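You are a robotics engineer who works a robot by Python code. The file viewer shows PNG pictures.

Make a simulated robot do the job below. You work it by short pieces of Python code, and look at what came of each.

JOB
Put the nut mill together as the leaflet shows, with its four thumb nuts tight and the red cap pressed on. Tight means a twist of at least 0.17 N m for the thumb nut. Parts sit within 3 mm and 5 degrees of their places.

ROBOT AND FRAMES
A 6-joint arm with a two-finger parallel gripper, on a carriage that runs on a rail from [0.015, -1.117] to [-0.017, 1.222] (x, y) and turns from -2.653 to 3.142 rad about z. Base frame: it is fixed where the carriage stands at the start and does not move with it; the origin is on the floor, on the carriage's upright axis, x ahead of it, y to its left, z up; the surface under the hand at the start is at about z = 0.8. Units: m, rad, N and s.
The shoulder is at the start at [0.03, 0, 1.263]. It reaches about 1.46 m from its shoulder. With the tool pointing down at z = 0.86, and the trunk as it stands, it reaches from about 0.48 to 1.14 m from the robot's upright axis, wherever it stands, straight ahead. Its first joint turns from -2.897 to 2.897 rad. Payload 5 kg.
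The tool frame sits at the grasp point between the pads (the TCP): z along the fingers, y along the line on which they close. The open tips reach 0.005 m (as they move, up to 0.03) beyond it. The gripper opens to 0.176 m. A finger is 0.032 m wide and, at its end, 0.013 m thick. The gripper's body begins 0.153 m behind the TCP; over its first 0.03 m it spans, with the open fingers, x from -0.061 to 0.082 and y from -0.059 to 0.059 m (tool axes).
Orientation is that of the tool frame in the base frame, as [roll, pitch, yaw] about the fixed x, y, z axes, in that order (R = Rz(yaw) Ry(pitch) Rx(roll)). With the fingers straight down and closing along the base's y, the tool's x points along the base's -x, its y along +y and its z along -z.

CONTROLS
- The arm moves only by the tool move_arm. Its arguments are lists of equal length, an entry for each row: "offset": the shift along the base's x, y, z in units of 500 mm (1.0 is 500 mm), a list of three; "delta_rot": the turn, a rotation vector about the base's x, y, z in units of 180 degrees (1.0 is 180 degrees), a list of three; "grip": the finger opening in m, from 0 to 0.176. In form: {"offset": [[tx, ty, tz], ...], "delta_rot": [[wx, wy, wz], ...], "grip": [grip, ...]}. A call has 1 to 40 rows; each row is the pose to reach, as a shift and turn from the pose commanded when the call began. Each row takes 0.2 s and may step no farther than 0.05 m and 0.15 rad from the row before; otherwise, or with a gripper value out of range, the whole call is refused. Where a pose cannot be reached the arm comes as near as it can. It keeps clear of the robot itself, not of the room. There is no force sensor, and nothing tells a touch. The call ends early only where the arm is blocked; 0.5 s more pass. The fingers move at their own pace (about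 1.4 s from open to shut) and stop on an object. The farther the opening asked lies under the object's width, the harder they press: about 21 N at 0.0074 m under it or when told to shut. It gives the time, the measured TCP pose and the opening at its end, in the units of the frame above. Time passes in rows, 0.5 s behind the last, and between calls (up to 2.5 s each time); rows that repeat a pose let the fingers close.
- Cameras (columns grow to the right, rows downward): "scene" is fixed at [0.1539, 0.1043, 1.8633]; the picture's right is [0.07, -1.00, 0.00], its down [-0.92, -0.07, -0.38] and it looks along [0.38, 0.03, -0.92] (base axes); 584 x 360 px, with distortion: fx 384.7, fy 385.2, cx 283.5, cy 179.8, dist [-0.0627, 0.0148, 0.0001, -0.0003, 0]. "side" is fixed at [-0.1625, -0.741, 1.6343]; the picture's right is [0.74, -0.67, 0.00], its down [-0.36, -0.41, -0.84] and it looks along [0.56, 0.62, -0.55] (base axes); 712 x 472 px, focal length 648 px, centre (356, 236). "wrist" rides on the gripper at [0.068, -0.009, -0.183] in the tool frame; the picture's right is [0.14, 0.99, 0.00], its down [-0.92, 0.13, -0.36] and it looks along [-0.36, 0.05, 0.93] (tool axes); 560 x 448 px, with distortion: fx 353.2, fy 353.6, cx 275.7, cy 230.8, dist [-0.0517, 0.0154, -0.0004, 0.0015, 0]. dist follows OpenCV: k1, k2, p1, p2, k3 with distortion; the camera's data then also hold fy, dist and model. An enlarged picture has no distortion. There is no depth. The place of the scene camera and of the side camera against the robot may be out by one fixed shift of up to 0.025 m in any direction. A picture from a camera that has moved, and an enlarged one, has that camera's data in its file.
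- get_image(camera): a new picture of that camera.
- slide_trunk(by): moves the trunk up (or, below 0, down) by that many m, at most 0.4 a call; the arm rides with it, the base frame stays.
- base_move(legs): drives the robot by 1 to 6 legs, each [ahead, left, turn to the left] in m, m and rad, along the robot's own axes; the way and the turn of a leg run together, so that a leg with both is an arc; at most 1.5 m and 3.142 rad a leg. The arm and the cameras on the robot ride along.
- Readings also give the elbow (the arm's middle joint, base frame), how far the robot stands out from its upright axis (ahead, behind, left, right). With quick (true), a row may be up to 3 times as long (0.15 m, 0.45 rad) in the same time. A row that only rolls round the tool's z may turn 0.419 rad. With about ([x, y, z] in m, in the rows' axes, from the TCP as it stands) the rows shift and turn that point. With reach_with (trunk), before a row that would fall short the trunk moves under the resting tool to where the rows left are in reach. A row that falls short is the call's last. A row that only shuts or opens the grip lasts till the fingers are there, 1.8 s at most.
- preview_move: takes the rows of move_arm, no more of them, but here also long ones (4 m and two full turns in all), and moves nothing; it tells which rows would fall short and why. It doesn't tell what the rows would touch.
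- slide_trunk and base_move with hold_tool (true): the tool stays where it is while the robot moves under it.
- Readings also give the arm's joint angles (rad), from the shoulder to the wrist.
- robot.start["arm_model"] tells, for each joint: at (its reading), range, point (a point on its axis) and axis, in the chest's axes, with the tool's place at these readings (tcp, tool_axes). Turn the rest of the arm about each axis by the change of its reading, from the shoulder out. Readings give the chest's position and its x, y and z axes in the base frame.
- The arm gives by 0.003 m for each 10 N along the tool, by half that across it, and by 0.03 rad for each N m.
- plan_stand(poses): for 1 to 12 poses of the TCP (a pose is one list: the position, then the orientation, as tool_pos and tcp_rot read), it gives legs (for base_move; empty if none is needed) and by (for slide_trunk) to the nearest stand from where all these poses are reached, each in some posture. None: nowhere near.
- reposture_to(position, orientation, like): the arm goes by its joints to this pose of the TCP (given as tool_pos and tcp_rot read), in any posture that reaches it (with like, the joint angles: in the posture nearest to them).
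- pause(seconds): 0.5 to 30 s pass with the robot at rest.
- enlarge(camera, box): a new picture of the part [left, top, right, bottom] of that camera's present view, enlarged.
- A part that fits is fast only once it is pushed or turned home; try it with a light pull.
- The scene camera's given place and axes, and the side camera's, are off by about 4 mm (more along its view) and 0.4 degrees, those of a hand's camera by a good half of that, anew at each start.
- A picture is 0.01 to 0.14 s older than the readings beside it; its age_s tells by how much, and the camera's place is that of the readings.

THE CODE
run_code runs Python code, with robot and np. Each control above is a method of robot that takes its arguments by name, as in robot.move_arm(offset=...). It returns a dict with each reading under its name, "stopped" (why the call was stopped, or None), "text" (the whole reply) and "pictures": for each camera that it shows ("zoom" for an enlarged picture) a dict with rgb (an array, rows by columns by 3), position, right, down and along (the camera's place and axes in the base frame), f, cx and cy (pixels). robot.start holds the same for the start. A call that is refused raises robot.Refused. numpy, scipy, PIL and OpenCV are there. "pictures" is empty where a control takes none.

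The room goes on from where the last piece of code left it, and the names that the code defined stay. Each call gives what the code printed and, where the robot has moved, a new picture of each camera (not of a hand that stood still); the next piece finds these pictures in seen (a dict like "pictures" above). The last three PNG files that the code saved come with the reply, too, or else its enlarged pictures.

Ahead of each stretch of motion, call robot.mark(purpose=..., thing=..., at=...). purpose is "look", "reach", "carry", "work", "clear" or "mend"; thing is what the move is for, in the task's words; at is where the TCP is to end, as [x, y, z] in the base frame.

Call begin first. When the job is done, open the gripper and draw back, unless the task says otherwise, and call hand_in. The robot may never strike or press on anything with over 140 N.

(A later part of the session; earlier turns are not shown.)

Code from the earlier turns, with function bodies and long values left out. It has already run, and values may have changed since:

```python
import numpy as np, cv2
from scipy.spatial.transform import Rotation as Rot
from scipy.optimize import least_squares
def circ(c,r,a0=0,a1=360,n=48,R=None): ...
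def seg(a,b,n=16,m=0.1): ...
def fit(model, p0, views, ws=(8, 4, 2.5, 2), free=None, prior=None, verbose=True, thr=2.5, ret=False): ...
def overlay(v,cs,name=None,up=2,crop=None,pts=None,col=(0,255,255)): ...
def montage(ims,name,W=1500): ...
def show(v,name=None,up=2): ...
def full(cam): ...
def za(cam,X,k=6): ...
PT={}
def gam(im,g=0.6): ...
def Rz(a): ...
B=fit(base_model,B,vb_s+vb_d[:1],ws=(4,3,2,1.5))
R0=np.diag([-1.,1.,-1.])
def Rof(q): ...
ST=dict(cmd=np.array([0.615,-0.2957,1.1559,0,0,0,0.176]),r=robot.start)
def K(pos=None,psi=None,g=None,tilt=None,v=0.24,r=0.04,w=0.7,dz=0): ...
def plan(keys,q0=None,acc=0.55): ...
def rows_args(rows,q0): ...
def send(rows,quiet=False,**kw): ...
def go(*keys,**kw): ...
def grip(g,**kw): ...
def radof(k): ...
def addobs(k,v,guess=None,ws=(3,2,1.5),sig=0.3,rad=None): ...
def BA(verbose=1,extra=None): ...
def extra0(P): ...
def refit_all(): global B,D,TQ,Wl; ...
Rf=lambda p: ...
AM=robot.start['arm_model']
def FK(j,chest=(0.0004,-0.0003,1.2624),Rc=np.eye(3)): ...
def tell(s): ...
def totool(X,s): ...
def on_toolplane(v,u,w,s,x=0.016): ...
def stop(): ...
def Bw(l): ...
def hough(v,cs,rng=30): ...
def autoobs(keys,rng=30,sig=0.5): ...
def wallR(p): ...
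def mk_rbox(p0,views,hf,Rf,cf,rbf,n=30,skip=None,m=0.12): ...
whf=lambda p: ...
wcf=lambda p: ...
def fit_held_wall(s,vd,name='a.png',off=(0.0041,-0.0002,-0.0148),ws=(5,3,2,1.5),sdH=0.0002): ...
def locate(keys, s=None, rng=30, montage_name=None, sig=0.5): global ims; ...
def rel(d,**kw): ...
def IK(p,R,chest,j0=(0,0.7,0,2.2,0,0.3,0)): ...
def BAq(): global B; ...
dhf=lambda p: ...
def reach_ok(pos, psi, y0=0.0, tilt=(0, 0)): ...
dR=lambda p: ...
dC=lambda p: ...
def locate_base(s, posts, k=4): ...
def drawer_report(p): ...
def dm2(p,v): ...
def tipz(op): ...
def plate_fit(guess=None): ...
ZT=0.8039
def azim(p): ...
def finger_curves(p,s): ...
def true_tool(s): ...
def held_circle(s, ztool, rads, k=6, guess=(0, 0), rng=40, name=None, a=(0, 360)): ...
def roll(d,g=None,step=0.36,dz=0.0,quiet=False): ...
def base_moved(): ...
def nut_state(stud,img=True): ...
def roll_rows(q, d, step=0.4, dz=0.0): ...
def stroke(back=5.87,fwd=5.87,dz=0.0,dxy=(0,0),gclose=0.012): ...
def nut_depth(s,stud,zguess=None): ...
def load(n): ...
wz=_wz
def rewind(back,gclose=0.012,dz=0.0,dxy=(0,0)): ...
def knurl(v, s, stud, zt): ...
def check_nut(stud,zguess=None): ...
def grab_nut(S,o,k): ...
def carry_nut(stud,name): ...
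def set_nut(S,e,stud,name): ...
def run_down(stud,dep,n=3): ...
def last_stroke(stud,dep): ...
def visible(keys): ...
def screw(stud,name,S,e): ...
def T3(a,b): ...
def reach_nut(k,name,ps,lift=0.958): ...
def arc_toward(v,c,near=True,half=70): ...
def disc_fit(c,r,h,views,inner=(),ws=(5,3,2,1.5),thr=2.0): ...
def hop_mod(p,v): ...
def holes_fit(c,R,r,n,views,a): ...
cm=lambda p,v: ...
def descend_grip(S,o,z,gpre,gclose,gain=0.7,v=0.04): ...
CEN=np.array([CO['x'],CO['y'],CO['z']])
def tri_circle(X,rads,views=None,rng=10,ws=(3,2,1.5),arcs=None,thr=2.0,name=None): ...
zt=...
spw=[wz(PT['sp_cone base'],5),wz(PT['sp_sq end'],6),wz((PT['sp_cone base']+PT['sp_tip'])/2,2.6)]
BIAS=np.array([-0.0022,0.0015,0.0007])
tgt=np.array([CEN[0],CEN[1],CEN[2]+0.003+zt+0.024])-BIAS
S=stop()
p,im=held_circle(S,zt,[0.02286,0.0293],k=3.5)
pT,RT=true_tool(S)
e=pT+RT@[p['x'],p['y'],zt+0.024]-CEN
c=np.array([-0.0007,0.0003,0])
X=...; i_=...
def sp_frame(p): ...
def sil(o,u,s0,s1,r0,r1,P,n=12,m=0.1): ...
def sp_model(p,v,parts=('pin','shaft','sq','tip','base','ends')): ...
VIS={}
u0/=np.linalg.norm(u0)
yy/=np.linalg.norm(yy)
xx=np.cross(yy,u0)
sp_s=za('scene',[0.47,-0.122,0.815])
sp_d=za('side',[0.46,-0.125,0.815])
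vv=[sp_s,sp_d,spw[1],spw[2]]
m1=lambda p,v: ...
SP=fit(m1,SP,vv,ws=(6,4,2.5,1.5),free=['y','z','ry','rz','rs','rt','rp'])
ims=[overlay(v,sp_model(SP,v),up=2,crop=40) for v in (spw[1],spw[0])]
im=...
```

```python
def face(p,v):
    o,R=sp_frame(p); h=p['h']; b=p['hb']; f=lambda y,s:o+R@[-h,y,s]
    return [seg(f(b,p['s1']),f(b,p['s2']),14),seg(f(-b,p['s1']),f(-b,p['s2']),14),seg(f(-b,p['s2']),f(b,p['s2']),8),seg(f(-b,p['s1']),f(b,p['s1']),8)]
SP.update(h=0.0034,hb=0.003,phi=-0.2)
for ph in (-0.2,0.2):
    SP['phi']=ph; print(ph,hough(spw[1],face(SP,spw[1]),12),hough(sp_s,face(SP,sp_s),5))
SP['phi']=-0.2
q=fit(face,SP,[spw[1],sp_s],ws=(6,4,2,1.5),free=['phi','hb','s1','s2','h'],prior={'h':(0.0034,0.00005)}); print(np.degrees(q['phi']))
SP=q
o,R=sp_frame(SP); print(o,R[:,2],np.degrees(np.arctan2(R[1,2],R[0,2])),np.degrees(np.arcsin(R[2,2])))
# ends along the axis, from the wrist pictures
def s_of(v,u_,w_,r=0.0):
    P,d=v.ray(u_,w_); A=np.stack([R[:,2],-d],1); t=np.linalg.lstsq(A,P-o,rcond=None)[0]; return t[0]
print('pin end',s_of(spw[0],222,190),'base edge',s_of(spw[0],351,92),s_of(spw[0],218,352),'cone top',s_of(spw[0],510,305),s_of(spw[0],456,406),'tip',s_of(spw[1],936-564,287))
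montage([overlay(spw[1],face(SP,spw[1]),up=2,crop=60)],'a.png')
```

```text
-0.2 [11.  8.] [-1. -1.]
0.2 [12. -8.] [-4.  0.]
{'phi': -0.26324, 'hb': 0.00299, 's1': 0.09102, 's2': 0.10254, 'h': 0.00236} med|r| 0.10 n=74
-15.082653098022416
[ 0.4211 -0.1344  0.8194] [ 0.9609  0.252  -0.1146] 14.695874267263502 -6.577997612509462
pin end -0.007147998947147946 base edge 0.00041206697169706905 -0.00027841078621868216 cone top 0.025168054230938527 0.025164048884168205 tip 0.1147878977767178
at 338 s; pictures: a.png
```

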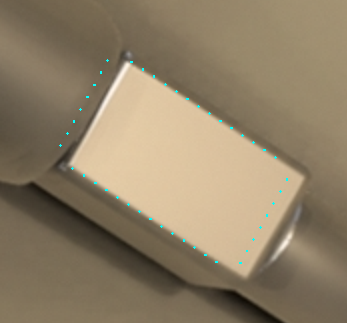

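```python
a=full('scene'); b=full('side')
show(a,'a.png',2); show(b,'b.png',2)
import os; print(sorted(os.listdir('.'))[:200])
```

```text
['.link', '.mark', '.new', '.shown', 'a.png', 'b.png', 'c.png', 'leaf.png', 'lib.py', 'now.json', 'pics', 'printed.txt']
at 338 s; pictures: a.png, b.png
```

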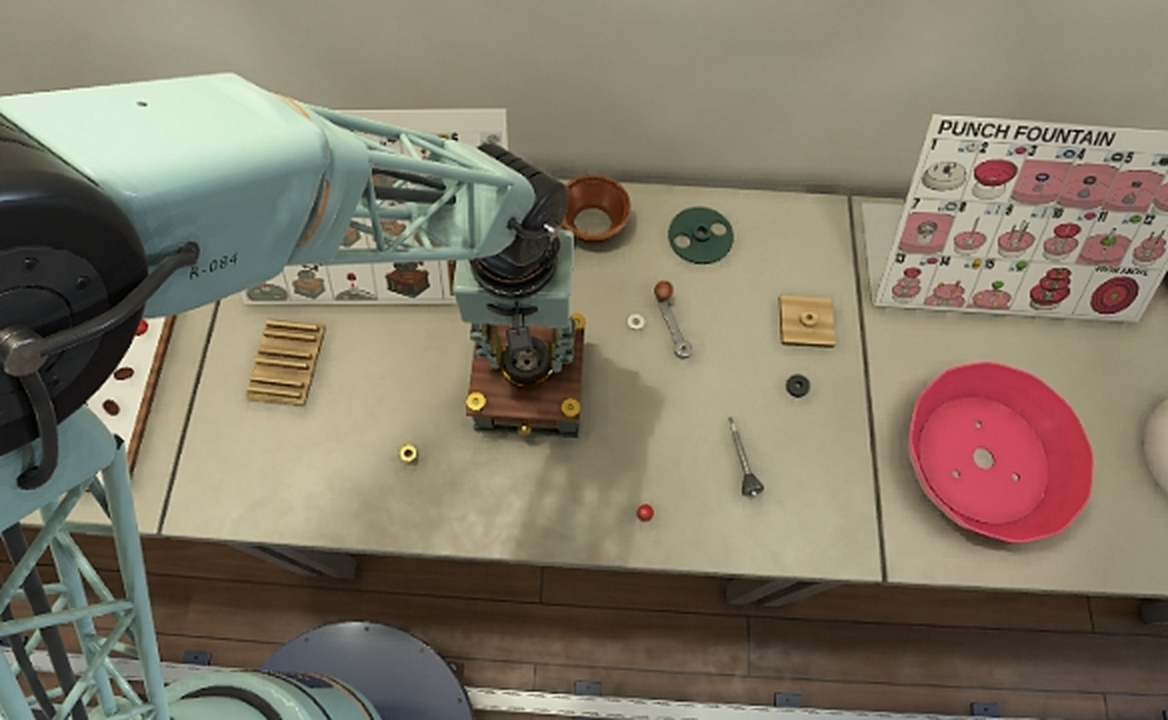

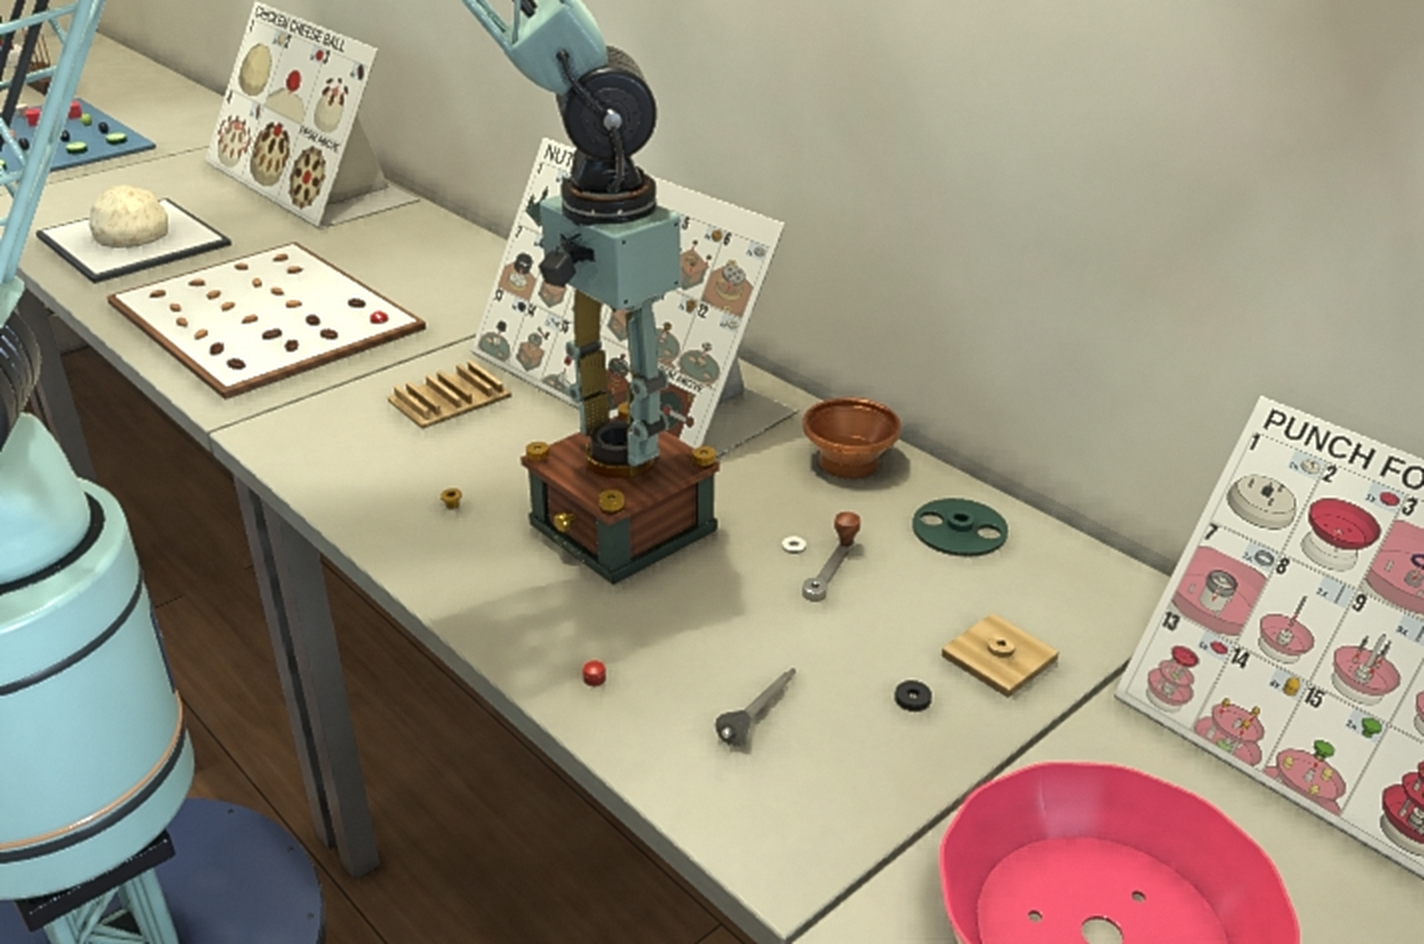

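View leaf.png

```text
The path leaf.png is not an absolute path, it should start with `/`. Maybe you meant /leaf.png?
```

```python
print(os.getcwd()); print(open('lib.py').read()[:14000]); print(len(os.listdir('pics')))
from PIL import Image
Image.open('leaf.png').save('a.png')
```

```text
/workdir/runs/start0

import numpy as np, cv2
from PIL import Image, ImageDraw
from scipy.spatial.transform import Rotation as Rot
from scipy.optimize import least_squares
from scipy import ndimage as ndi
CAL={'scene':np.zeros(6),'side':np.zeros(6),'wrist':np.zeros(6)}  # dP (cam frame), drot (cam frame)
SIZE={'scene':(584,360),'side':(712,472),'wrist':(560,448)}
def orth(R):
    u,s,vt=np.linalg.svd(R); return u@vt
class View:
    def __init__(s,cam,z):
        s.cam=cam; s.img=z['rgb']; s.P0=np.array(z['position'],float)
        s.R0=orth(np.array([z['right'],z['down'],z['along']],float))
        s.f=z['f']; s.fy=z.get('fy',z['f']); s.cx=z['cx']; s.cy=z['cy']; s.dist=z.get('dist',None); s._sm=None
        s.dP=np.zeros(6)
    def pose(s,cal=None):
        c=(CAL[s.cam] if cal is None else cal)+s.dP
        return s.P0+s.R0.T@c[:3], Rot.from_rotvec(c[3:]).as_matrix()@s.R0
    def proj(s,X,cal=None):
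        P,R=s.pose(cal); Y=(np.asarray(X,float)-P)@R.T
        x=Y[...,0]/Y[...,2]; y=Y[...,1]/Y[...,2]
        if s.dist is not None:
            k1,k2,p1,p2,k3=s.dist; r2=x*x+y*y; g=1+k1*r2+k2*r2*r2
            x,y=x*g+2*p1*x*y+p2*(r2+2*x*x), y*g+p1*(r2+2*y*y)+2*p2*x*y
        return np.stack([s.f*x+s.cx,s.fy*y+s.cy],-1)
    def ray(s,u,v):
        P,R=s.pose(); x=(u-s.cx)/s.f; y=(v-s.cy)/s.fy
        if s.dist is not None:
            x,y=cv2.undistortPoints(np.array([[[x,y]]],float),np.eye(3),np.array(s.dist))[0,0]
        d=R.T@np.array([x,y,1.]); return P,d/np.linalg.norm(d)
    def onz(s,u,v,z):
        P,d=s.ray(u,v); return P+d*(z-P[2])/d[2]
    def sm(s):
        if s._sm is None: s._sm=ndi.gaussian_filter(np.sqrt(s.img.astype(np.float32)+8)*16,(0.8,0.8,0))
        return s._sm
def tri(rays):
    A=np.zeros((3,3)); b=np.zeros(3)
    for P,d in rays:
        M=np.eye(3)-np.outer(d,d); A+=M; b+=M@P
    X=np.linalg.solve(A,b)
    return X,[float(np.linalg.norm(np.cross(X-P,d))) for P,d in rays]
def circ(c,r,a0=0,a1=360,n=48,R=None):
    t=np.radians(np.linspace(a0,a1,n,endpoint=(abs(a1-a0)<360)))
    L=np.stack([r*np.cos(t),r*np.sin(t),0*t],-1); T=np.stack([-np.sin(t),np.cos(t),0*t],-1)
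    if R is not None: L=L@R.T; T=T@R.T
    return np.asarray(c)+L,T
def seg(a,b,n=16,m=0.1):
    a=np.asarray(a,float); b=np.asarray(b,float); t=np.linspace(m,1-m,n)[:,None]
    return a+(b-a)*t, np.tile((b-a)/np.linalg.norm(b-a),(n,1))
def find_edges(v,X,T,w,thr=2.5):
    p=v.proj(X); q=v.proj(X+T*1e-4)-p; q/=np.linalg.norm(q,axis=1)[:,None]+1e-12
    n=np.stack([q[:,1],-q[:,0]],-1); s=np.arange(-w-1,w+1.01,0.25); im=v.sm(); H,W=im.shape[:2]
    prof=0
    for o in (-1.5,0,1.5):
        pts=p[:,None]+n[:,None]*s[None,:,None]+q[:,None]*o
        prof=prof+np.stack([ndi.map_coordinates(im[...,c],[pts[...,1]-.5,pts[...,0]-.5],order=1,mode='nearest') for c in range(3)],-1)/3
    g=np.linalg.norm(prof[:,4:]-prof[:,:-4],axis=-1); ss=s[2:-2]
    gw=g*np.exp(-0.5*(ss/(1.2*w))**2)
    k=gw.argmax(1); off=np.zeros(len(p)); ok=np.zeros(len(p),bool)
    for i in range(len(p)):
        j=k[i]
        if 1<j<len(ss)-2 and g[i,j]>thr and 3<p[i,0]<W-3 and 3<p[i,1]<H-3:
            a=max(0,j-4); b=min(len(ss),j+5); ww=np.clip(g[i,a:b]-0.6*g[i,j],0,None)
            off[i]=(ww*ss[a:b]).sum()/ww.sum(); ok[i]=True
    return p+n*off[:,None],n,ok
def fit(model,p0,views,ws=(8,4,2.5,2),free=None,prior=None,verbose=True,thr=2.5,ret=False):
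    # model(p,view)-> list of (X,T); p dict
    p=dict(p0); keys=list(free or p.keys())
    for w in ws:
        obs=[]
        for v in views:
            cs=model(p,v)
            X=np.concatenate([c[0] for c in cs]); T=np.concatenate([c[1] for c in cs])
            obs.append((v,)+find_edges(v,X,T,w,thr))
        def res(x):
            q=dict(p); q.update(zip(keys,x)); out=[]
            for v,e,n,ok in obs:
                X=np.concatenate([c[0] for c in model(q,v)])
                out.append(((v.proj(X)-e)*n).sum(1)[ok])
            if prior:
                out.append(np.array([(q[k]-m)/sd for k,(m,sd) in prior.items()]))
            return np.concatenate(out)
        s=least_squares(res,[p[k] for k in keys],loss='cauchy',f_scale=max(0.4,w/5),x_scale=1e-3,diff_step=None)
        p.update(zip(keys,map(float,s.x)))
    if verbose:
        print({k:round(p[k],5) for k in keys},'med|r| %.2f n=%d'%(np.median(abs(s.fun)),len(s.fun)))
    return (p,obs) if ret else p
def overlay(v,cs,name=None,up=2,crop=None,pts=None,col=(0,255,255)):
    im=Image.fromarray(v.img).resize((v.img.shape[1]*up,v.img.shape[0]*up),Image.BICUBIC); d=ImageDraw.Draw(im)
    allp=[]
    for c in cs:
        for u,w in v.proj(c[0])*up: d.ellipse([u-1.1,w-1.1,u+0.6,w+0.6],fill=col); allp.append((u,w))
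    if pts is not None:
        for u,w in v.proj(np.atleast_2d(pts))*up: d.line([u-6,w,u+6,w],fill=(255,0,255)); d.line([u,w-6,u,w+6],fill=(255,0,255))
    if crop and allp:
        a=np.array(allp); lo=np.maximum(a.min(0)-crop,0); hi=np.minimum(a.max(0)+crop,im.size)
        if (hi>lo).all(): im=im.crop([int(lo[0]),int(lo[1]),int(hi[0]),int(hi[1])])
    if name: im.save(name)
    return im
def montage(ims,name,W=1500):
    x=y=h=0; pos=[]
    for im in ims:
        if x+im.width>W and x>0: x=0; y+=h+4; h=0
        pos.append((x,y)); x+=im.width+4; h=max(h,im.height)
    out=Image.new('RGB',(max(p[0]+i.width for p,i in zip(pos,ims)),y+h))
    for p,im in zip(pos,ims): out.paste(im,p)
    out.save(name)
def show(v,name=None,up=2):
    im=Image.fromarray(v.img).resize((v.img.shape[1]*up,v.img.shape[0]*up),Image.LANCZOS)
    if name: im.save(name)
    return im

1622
at 338 s; pictures: a.png
```

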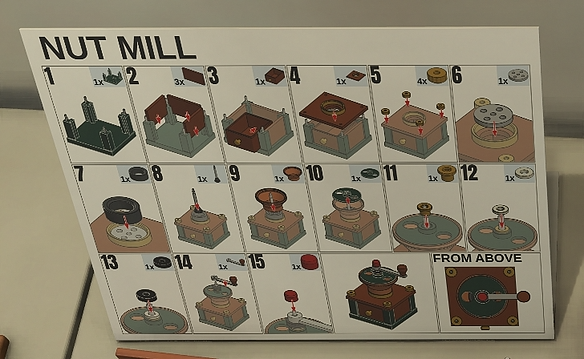

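```python
SP['h']=0.0034; SP['phi']=-0.23
o,Rs=sp_frame(SP); u=Rs[:,2]; ps=np.arctan2(u[1],u[0]); print(o,u,np.degrees(ps))
def tiltq(psi,th): return th*np.array([-np.sin(psi),np.cos(psi)])
def q_of(p,R,g,psi_hint=0):
    z=-R[:,2]; ax=np.cross([0,0,1.],z); n=np.linalg.norm(ax); t=ax/n*np.arctan2(n,z[2]) if n>1e-9 else np.zeros(3)
    M=Rot.from_rotvec(t).as_matrix().T@R@R0.T; psi=np.arctan2(M[1,0],M[0,0]); psi+=2*np.pi*np.round((psi_hint-psi)/2/np.pi)
    return np.r_[p,psi,t[0],t[1],g]
def Kq(q,**kw): return K(q[:3].copy(),q[3],q[6],q[4:6].copy(),**kw)
def sp_grasp(th,sc=0.060,clear=0.0015,o=o,u=u):
    ps=np.arctan2(u[1],u[0]); q=np.r_[0,0,0,ps,tiltq(ps,th),0.01]; R=Rof(q)
    c=o+u*sc; c[2]=ZT+clear
    q[:3]=c-R@[-0.016,0,tipz(0.01)]; return q
chest=np.array(ST['r']['chest position'])
print(AM['range'], tipz(0.01),tipz(0.03))
for th in (30,40):
    qg=sp_grasp(np.radians(th)); Rg=Rof(qg); Lo=Rg.T@(o-qg[:3]); LR=Rg.T@Rs
    j,e=IK(qg[:3],Rg,chest,(0,0.7,0,2.0,0.5,0.6,-0.5)); print('th',th,'grasp',qg,np.round(j,2),round(e,4))
    for k in range(4):
        Rf=Rz(0.0102+k*np.pi/2)@LR.T; pf=PT['sieve']-Rf@Lo; qf=q_of(pf,Rf,0.01)
        best=[]
        for j5 in (-1.2,0,1.2):
          for j6 in (-1,1):
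            j,e=IK(pf,Rf,chest,(0,0.5,0,2.2,j5,j6,0)); best.append((round(e,4),tuple(np.round(j,2))))
        print('  k',k,np.round(qf,3),sorted(set(best))[:2])
v=za('side',np.array([0.556,0.186,0.95])); show(v,'a.png',2)
```

```text
[ 0.4211 -0.1344  0.8194] [ 0.9609  0.252  -0.1146] 14.695874267263502
[[-2.86234, 2.86234], [-1.46608, 2.05949], [0.0, 0.0], [0.03491, 2.56563], [-2.86234, 2.86234], [-2.00713, 2.00713], [-3.00197, 3.00197]] 0.020947711339720315 0.022942065168310235
th 30 grasp [ 0.4755 -0.1201  0.8315  0.2565 -0.1328  0.5065  0.01  ] [ 0.76  0.83  0.    1.62 -0.51  1.05 -0.68] 0.0
  k 0 [ 0.538  0.182  0.954  0.241  0.277 -1.128  0.01 ] [(np.float64(0.0), (np.float64(1.07), np.float64(0.6), np.float64(0.0), np.float64(2.53), np.float64(-1.32), np.float64(-1.16), np.float64(0.01))), (np.float64(0.0), (np.float64(1.07), np.float64(0.6), np.float64(0.0), np.float64(2.53), np.float64(1.83), np.float64(1.16), np.float64(-3.13)))]
  k 1 [0.561 0.168 0.954 1.812 1.128 0.277 0.01 ] [(np.float64(0.0), (np.float64(0.8), np.float64(0.9), np.float64(0.0), np.float64(1.53), np.float64(-2.65), np.float64(-1.79), np.float64(0.34))), (np.float64(0.0), (np.float64(0.8), np.float64(0.9), np.float64(0.0), np.float64(1.53), np.float64(0.49), np.float64(1.79), np.float64(-2.8)))]
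  k 2 [ 0.574  0.19   0.954 -2.901 -0.277  1.128  0.01 ] [(np.float64(0.0), (np.float64(0.28), np.float64(0.9), np.float64(0.0), np.float64(1.52), np.float64(-3.63), np.float64(-1.8), np.float64(-0.34))), (np.float64(0.0), (np.float64(0.28), np.float64(0.9), np.float64(0.0), np.float64(1.52), np.float64(-0.49), np.float64(1.8), np.float64(2.8)))]
  k 3 [ 0.552  0.204  0.954 -1.33  -1.128 -0.277  0.01 ] [(np.float64(0.0), (np.float64(0.01), np.float64(0.6), np.float64(0.0), np.float64(2.53), np.float64(-1.81), np.float64(1.16), np.float64(3.12))), (np.float64(0.0), (np.float64(0.01), np.float64(0.6), np.float64(0.0), np.float64(2.53), np.float64(1.33), np.float64(-1.16), np.float64(-0.02)))]
th 40 grasp [ 0.4799 -0.119   0.8317  0.2565 -0.1771  0.6753  0.01  ] [ 0.71  0.89  0.    1.54 -0.6   1.22 -0.61] 0.0
  k 0 [ 0.538  0.181  0.959  0.241  0.236 -0.959  0.01 ] [(np.float64(0.0), (np.float64(1.01), np.float64(0.48), np.float64(0.0), np.float64(2.5), np.float64(-1.36), np.float64(-0.95), np.float64(0.19))), (np.float64(0.0), (np.float64(1.01), np.float64(0.48), np.float64(0.0), np.float64(2.5), np.float64(1.78), np.float64(0.95), np.float64(-2.95)))]
  k 1 [0.561 0.167 0.959 1.812 0.959 0.236 0.01 ] [(np.float64(0.0), (np.float64(0.79), np.float64(0.81), np.float64(0.0), np.float64(1.58), np.float64(-2.7), np.float64(-1.65), np.float64(0.36))), (np.float64(0.0), (np.float64(0.79), np.float64(0.81), np.float64(0.0), np.float64(1.58), np.float64(0.45), np.float64(1.65), np.float64(-2.78)))]
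  k 2 [ 0.575  0.191  0.959 -2.901 -0.236  0.959  0.01 ] [(np.float64(0.0), (np.float64(0.29), np.float64(0.82), np.float64(0.0), np.float64(1.58), np.float64(-3.58), np.float64(-1.66), np.float64(-0.36))), (np.float64(0.0), (np.float64(0.29), np.float64(0.82), np.float64(0.0), np.float64(1.58), np.float64(-0.44), np.float64(1.66), np.float64(2.79)))]
  k 3 [ 0.552  0.205  0.959 -1.33  -0.959 -0.236  0.01 ] [(np.float64(0.0), (np.float64(0.07), np.float64(0.48), np.float64(0.0), np.float64(2.5), np.float64(-1.77), np.float64(0.95), np.float64(2.95))), (np.float64(0.0), (np.float64(0.07), np.float64(0.48), np.float64(0.0), np.float64(2.5), np.float64(1.37), np.float64(-0.95), np.float64(-0.19)))]
at 338 s; pictures: a.png
```

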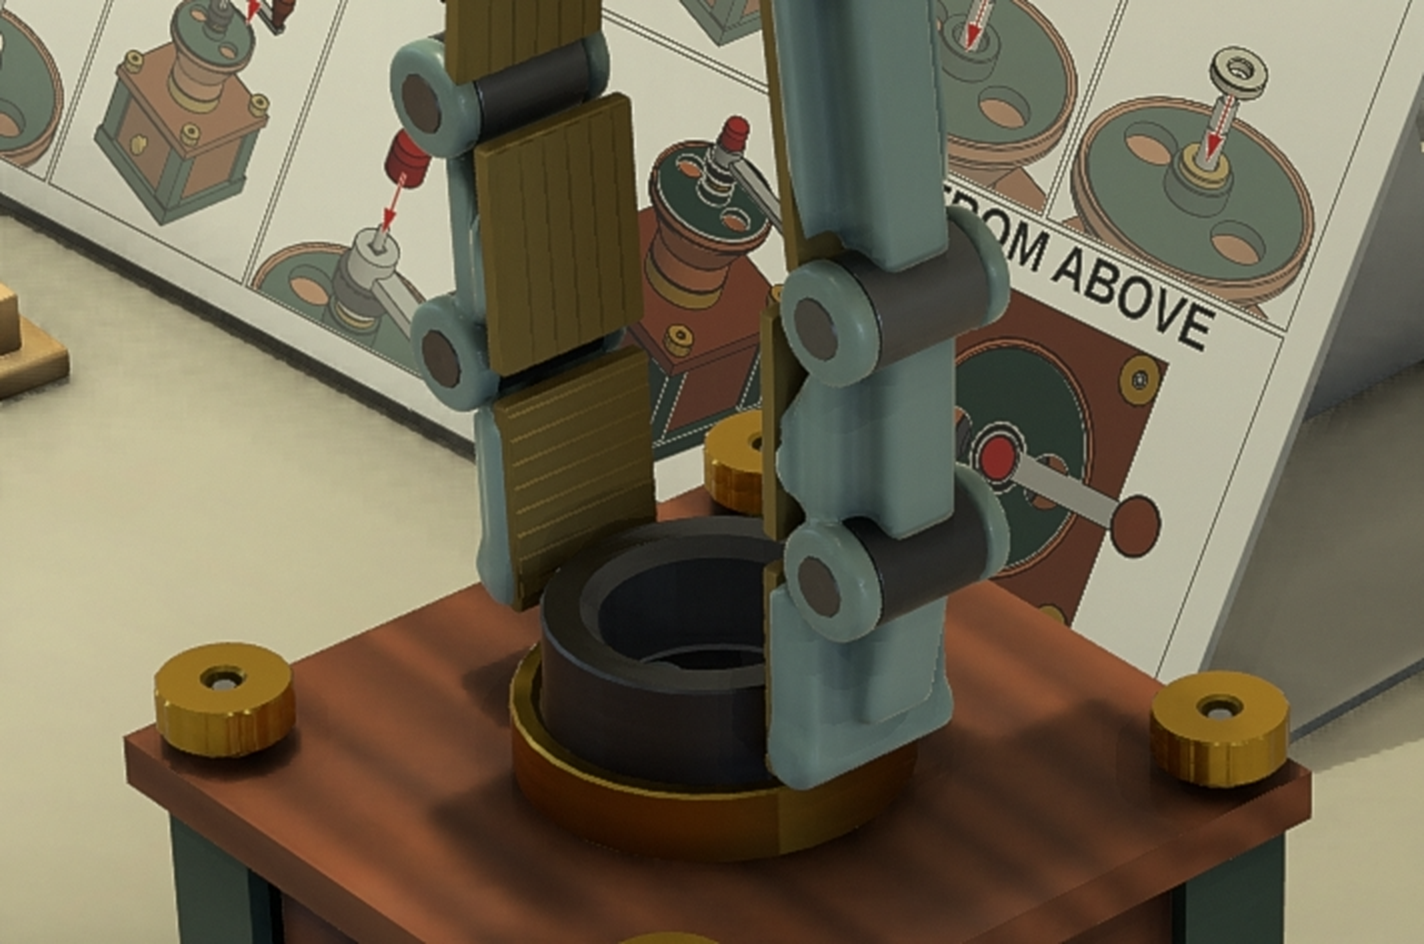

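```python
TH=np.radians(35)
qg=sp_grasp(TH); Rg=Rof(qg); Lo=Rg.T@(o-qg[:3]); LR=Rg.T@Rs
Rf=Rz(0.0102+np.pi/2)@LR.T; pf=PT['sieve']-Rf@Lo; qf=q_of(pf,Rf,0.0,1.8); print(qg,qf,Lo)
def IKc(p,R,j0):
    idx=[0,1,3,4,5,6]; j0=np.array(j0,float)
    def f(x):
        j=j0.copy(); j[idx]=x; q,Q=FK(j,chest); return np.r_[q-p,0.3*Rot.from_matrix(Q@R.T).as_rotvec()]
    r=least_squares(f,j0[idx]); j=j0.copy(); j[idx]=r.x; return j
def track(rows,j0,every=3):
    j=np.array(j0,float)
    for i,q in enumerate(rows):
        j=IKc(q[:3],Rof(q),j)
        if i%every==0 or i==len(rows)-1: print(i,np.round(q[:3],3),np.round(j,2))
    return j
qp=qg.copy(); qp[2]+=0.022; qp[6]=0.032; qp[:3]-=BIAS
keys=[K(dz=0.075,v=0.2,r=0.05),K(qp[:3]+[0,0.02,0.09],qp[3],0.032,qp[4:6],r=0.07),Kq(qp,v=0.15)]
rows=plan(keys); j=track(rows,ST['r']['joint angles'])
qa=qf.copy(); qa[2]+=0.045
rows2=plan([K(dz=0.07),Kq(qa,dz=0.03),Kq(qa)],q0=qg); j=track(rows2,j)
allr=np.vstack([rows[::2],rows2[::2],qa,qf]); print(len(allr)); print(robot.preview_move(**rows_args(allr,ST['cmd']))['text'])
Image.new('RGB',(8,8)).save('a.png')
```

```text
[ 0.4777 -0.1196  0.8317  0.2565 -0.155   0.5909  0.01  ] [0.5608 0.1676 0.9563 1.8119 1.0437 0.2566 0.    ] [ 0.0408 -0.      0.0437]
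0 [0.557 0.185 0.947] [ 0.54  0.4   0.    2.08 -0.    0.66 -0.55]
3 [0.539 0.118 0.995] [ 0.59  0.42  0.    1.92 -0.14  0.9  -0.57]
6 [ 0.504 -0.011  0.964] [ 0.67  0.6   0.    1.72 -0.37  1.11 -0.63]
9 [ 0.48  -0.112  0.891] [ 0.73  0.79  0.    1.57 -0.54  1.2  -0.68]
11 [ 0.48  -0.121  0.853] [ 0.73  0.84  0.    1.57 -0.55  1.16 -0.66]
0 [ 0.478 -0.12   0.844] [ 0.73  0.85  0.    1.58 -0.55  1.15 -0.65]
3 [ 0.488 -0.083  0.918] [ 0.74  0.77  0.    1.52 -0.38  1.29 -1.01]
6 [ 0.506 -0.023  0.945] [ 0.76  0.76  0.    1.48 -0.15  1.43 -1.48]
9 [0.523 0.036 0.972] [ 0.78  0.76  0.    1.46  0.06  1.57 -1.9 ]
12 [0.54  0.096 0.999] [ 0.8   0.77  0.    1.47  0.25  1.69 -2.29]
15 [0.557 0.155 1.025] [ 0.8   0.78  0.    1.51  0.44  1.79 -2.67]
17 [0.561 0.168 1.001] [ 0.8   0.81  0.    1.54  0.47  1.78 -2.76]
17
every row is in reach
at 338 s; pictures: scene, wrist, side, a.png
```

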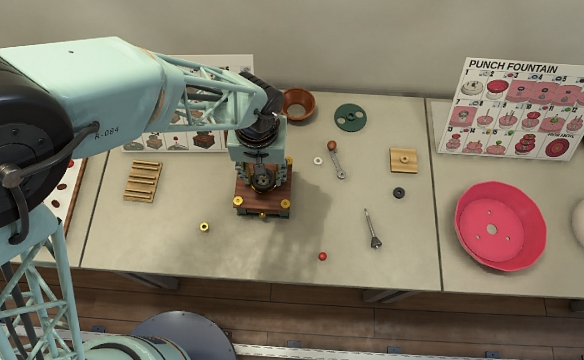

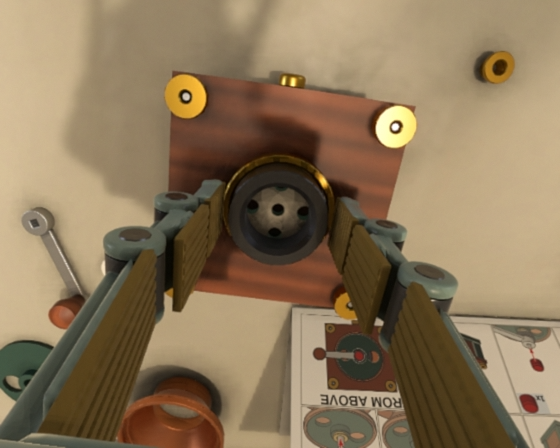

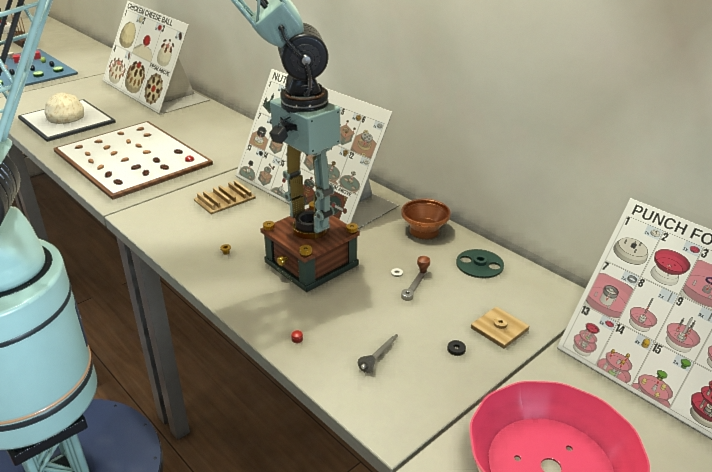

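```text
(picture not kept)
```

```python
S=stop(); locate(['nutFR','nutFL','bush'])
WV={'crank':[wz(PT['crank'],6),wz(np.array([0.71,-0.005,0.85]),6)]}
robot.mark(purpose='reach',thing='spindle',at=[float(x) for x in qg[:3]])
send(rows)
S=stop()
vw=wz(o+u*0.05,2); show(vw,'a.png',2)
```

```text
locate [('nutFR', np.float64(0.2)), ('nutFL', np.float64(0.4)), ('bush', np.float64(0.3))] []
stop 71 true TCP [0.5547 0.1859 0.9366] minus cmd [-2.2   0.93  1.28] rot [-2.3 -1.3 -0.3]
t=341.5 pos [ 0.4789 -0.1191  0.8552] err mm [-1.   2.   2.2] rot err mrad [-3.1  0.4 -3.8] open 0.0321 j [0.73, 0.836, 0.0, 1.569, -0.55, 1.164, -0.653]
at 341 s; pictures: scene, wrist, side, a.png
```

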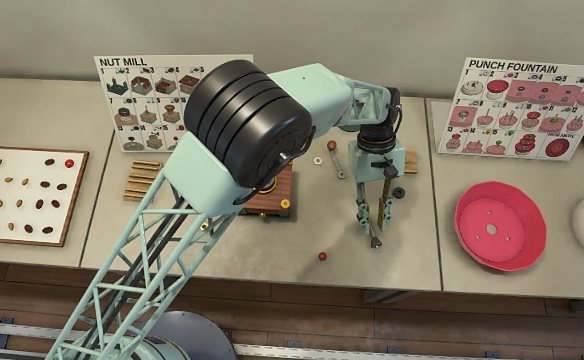

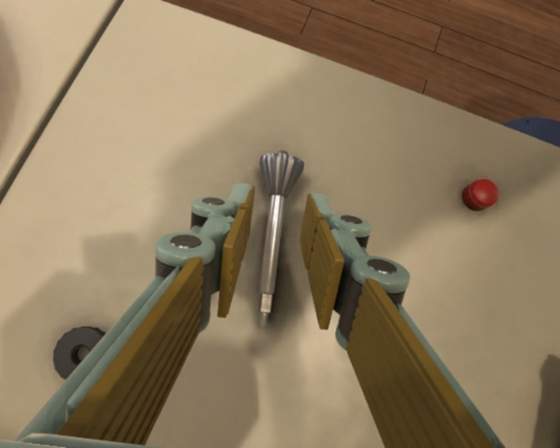

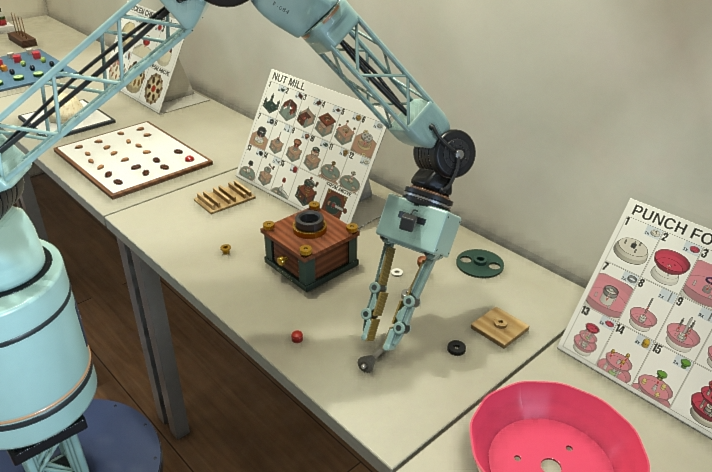

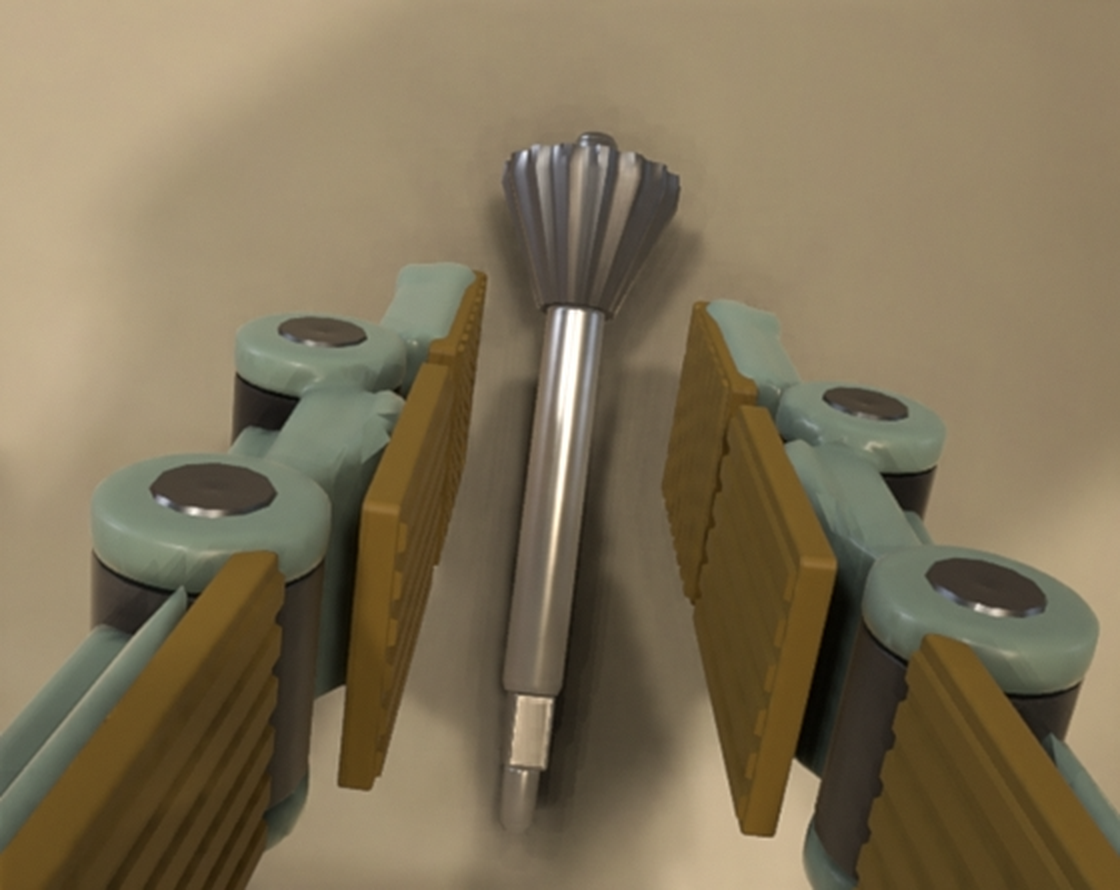

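```python
v1=wz(o+u*0.098,6); v2=wz(o+u*0.015,6); v3=wz(o+u*0.055,6); vs=za('side',o+u*0.03)
SP2=dict(SP)
montage([overlay(v1,sp_model(SP2,v1),up=1),overlay(v2,sp_model(SP2,v2)+[circ(o,0.0175,R=Rs),circ(o+u*0.0252,0.0065,R=Rs)],up=1),show(vs,up=1)],'a.png')
show(v1,'b.png',2); tell(S)
```

```text
stop 72 true TCP [ 0.4776 -0.1189  0.8552] minus cmd [-2.27  2.12  2.21] rot [-3.6  0.2 -4.4]
at 341 s; pictures: a.png, b.png
```

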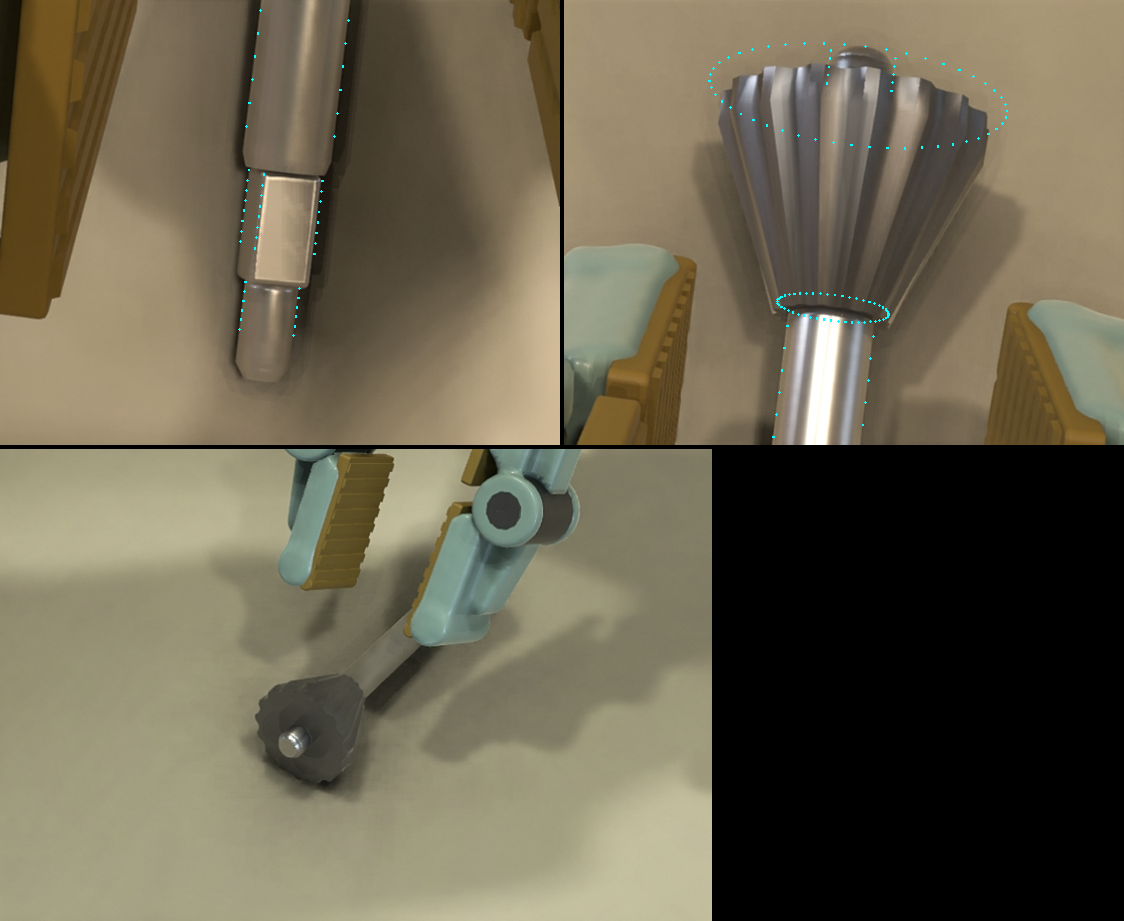

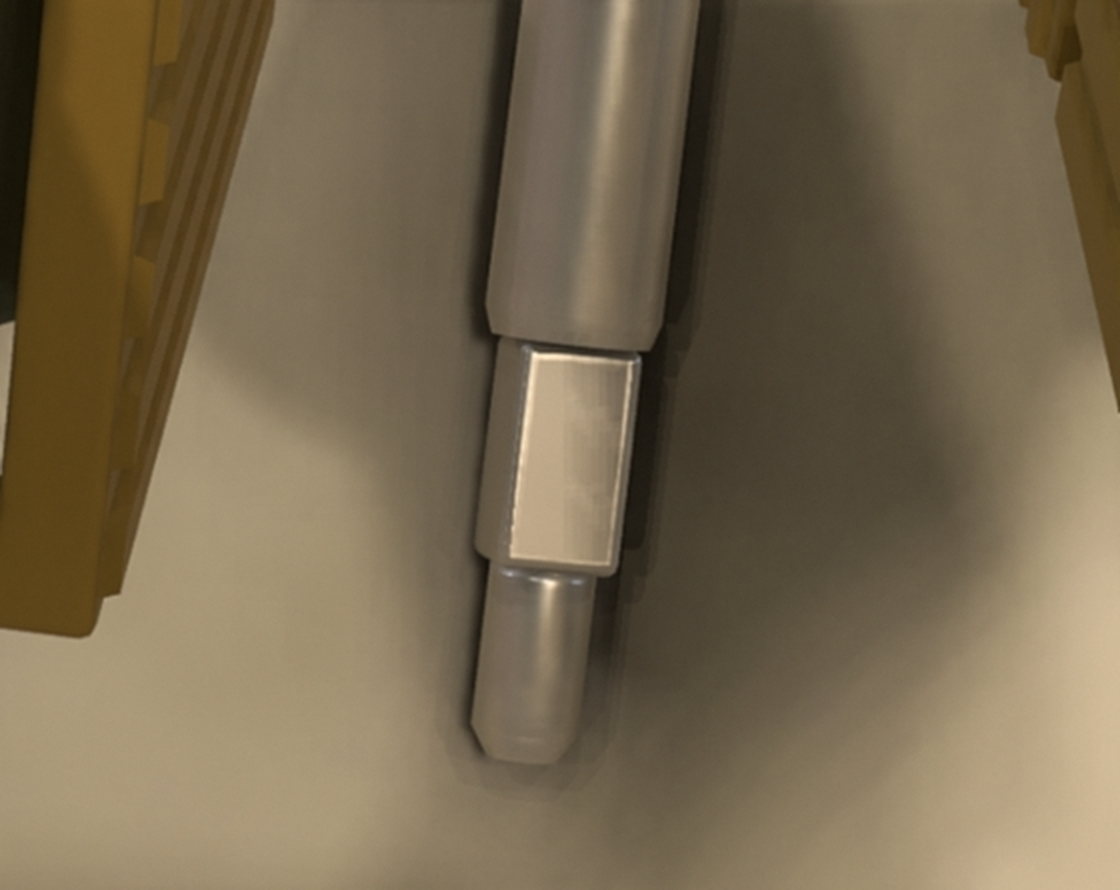

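```python
SP2=dict(SP); SP2.update(s1=0.0917,s2=0.1037,s3=0.1147,h=0.0035,phi=-0.18)
m=lambda p,v: sp_model(p,v,parts=('shaft','tip'))
SP2=fit(m,SP2,[v1,v2,v3],ws=(4,2.5,1.5),free=['y','rz','rs','rt'])
o2,Rs2=sp_frame(SP2); u2=Rs2[:,2]
print(totool(o2+u2*0.04,S),totool(o2+u2*0.065,S), np.degrees(np.arctan2(u2[1],u2[0])))
pT,RT=true_tool(S); op=ST['r']['opening']
def pad(pT,RT,op,sg,w=0.0145,L=0.03):
    c=[pT+RT@[a*w,sg*op/2,tipz(op)-b*L] for a,b in ((1,1),(1,0),(-1,0),(-1,1))]
    return [seg(c[i],c[i+1],10,0.0) for i in range(3)]
overlay(vs,pad(pT,RT,op,1)+pad(pT,RT,op,-1)+sp_model(SP2,vs,('pin','shaft')),'a.png',up=3,crop=100)
vv=wz(pT+RT@[0,0,0.02],3)
overlay(vv,pad(pT,RT,op,1)+pad(pT,RT,op,-1)+sp_model(SP2,vv,('pin','shaft')),'b.png',up=2)
```

```text
{'y': -0.1345, 'rz': 0.00054, 'rs': 0.00502, 'rt': 0.00299} med|r| 0.07 n=73
[-0.0078 -0.0007  0.044 ] [-0.0298 -0.0005  0.032 ] 14.685775228454842
at 341 s; pictures: a.png, b.png
```

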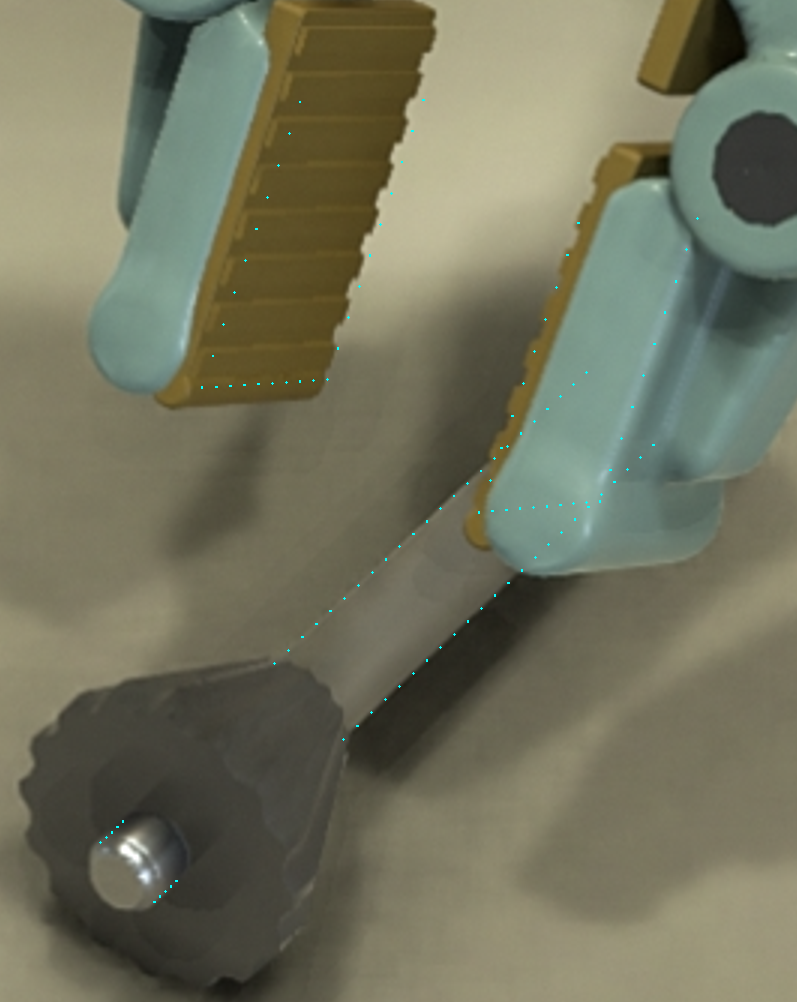

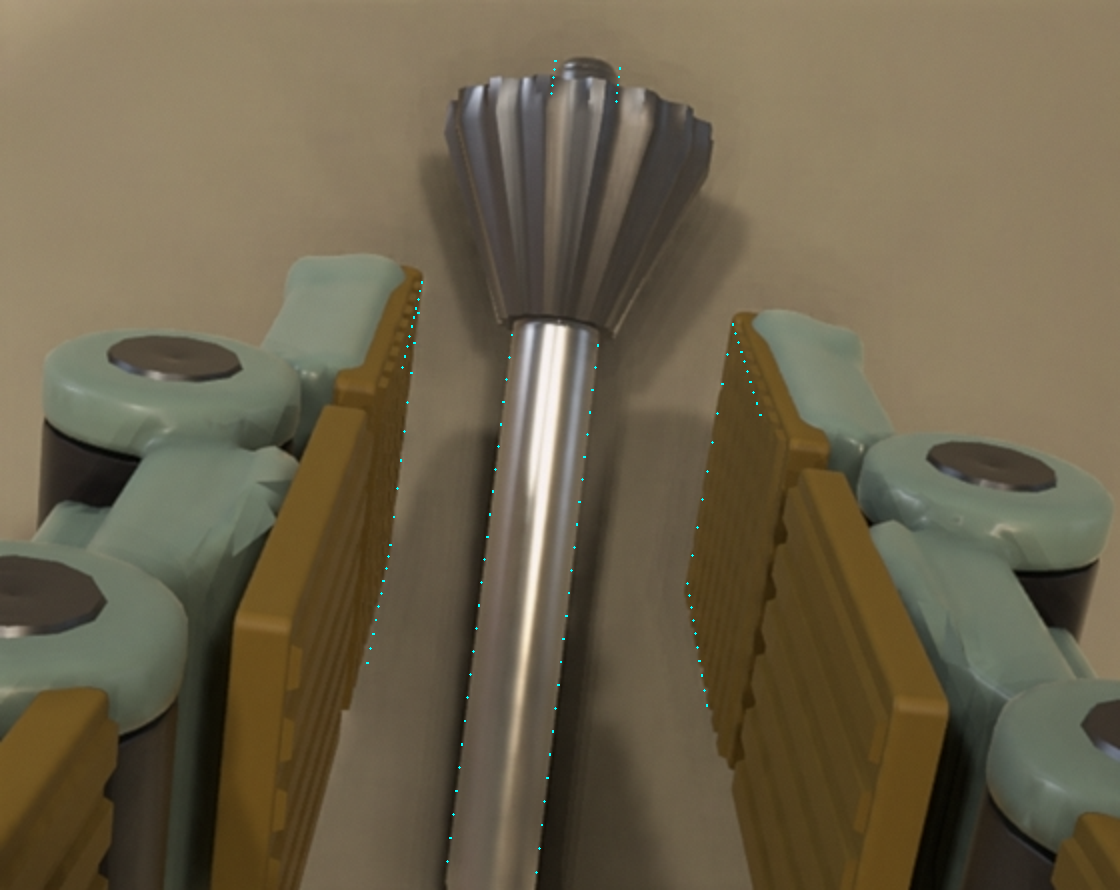

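```python
c=RT@[0,-0.0005,0]
go(rel([c[0],c[1],-0.022],g=0.019,v=0.04)); grip(0.0)
S=stop(); tell(S)
v1=wz(o+u*0.098,6); v2=wz(o+u*0.015,6); v3=wz(o+u*0.055,6); vs=za('side',o+u*0.03)
montage([overlay(v1,sp_model(SP2,v1),up=1),overlay(v2,sp_model(SP2,v2),up=1),overlay(vs,sp_model(SP2,vs),up=1),overlay(v3,sp_model(SP2,v3),up=1)],'a.png')
```

```text
t=342.5 pos [ 0.4798 -0.12    0.8337] err mm [-0.2  1.5  2.7] rot err mrad [-1.5  0.8 -5. ] open 0.0188 j [0.73, 0.86, 0.0, 1.573, -0.555, 1.141, -0.637] 
t=343.0 pos [ 0.4798 -0.12    0.8336] err mm [-0.2  1.5  2.6] rot err mrad [-3.1  0.4 -3.8] open 0.0098 j [0.73, 0.86, 0.0, 1.574, -0.557, 1.14, -0.637] 
stop 73 true TCP [ 0.4778 -0.1206  0.8339] minus cmd [-2.18  0.95  2.82] rot [-3.5  0.4 -4.2]
at 343 s; pictures: scene, wrist, side, a.png
```

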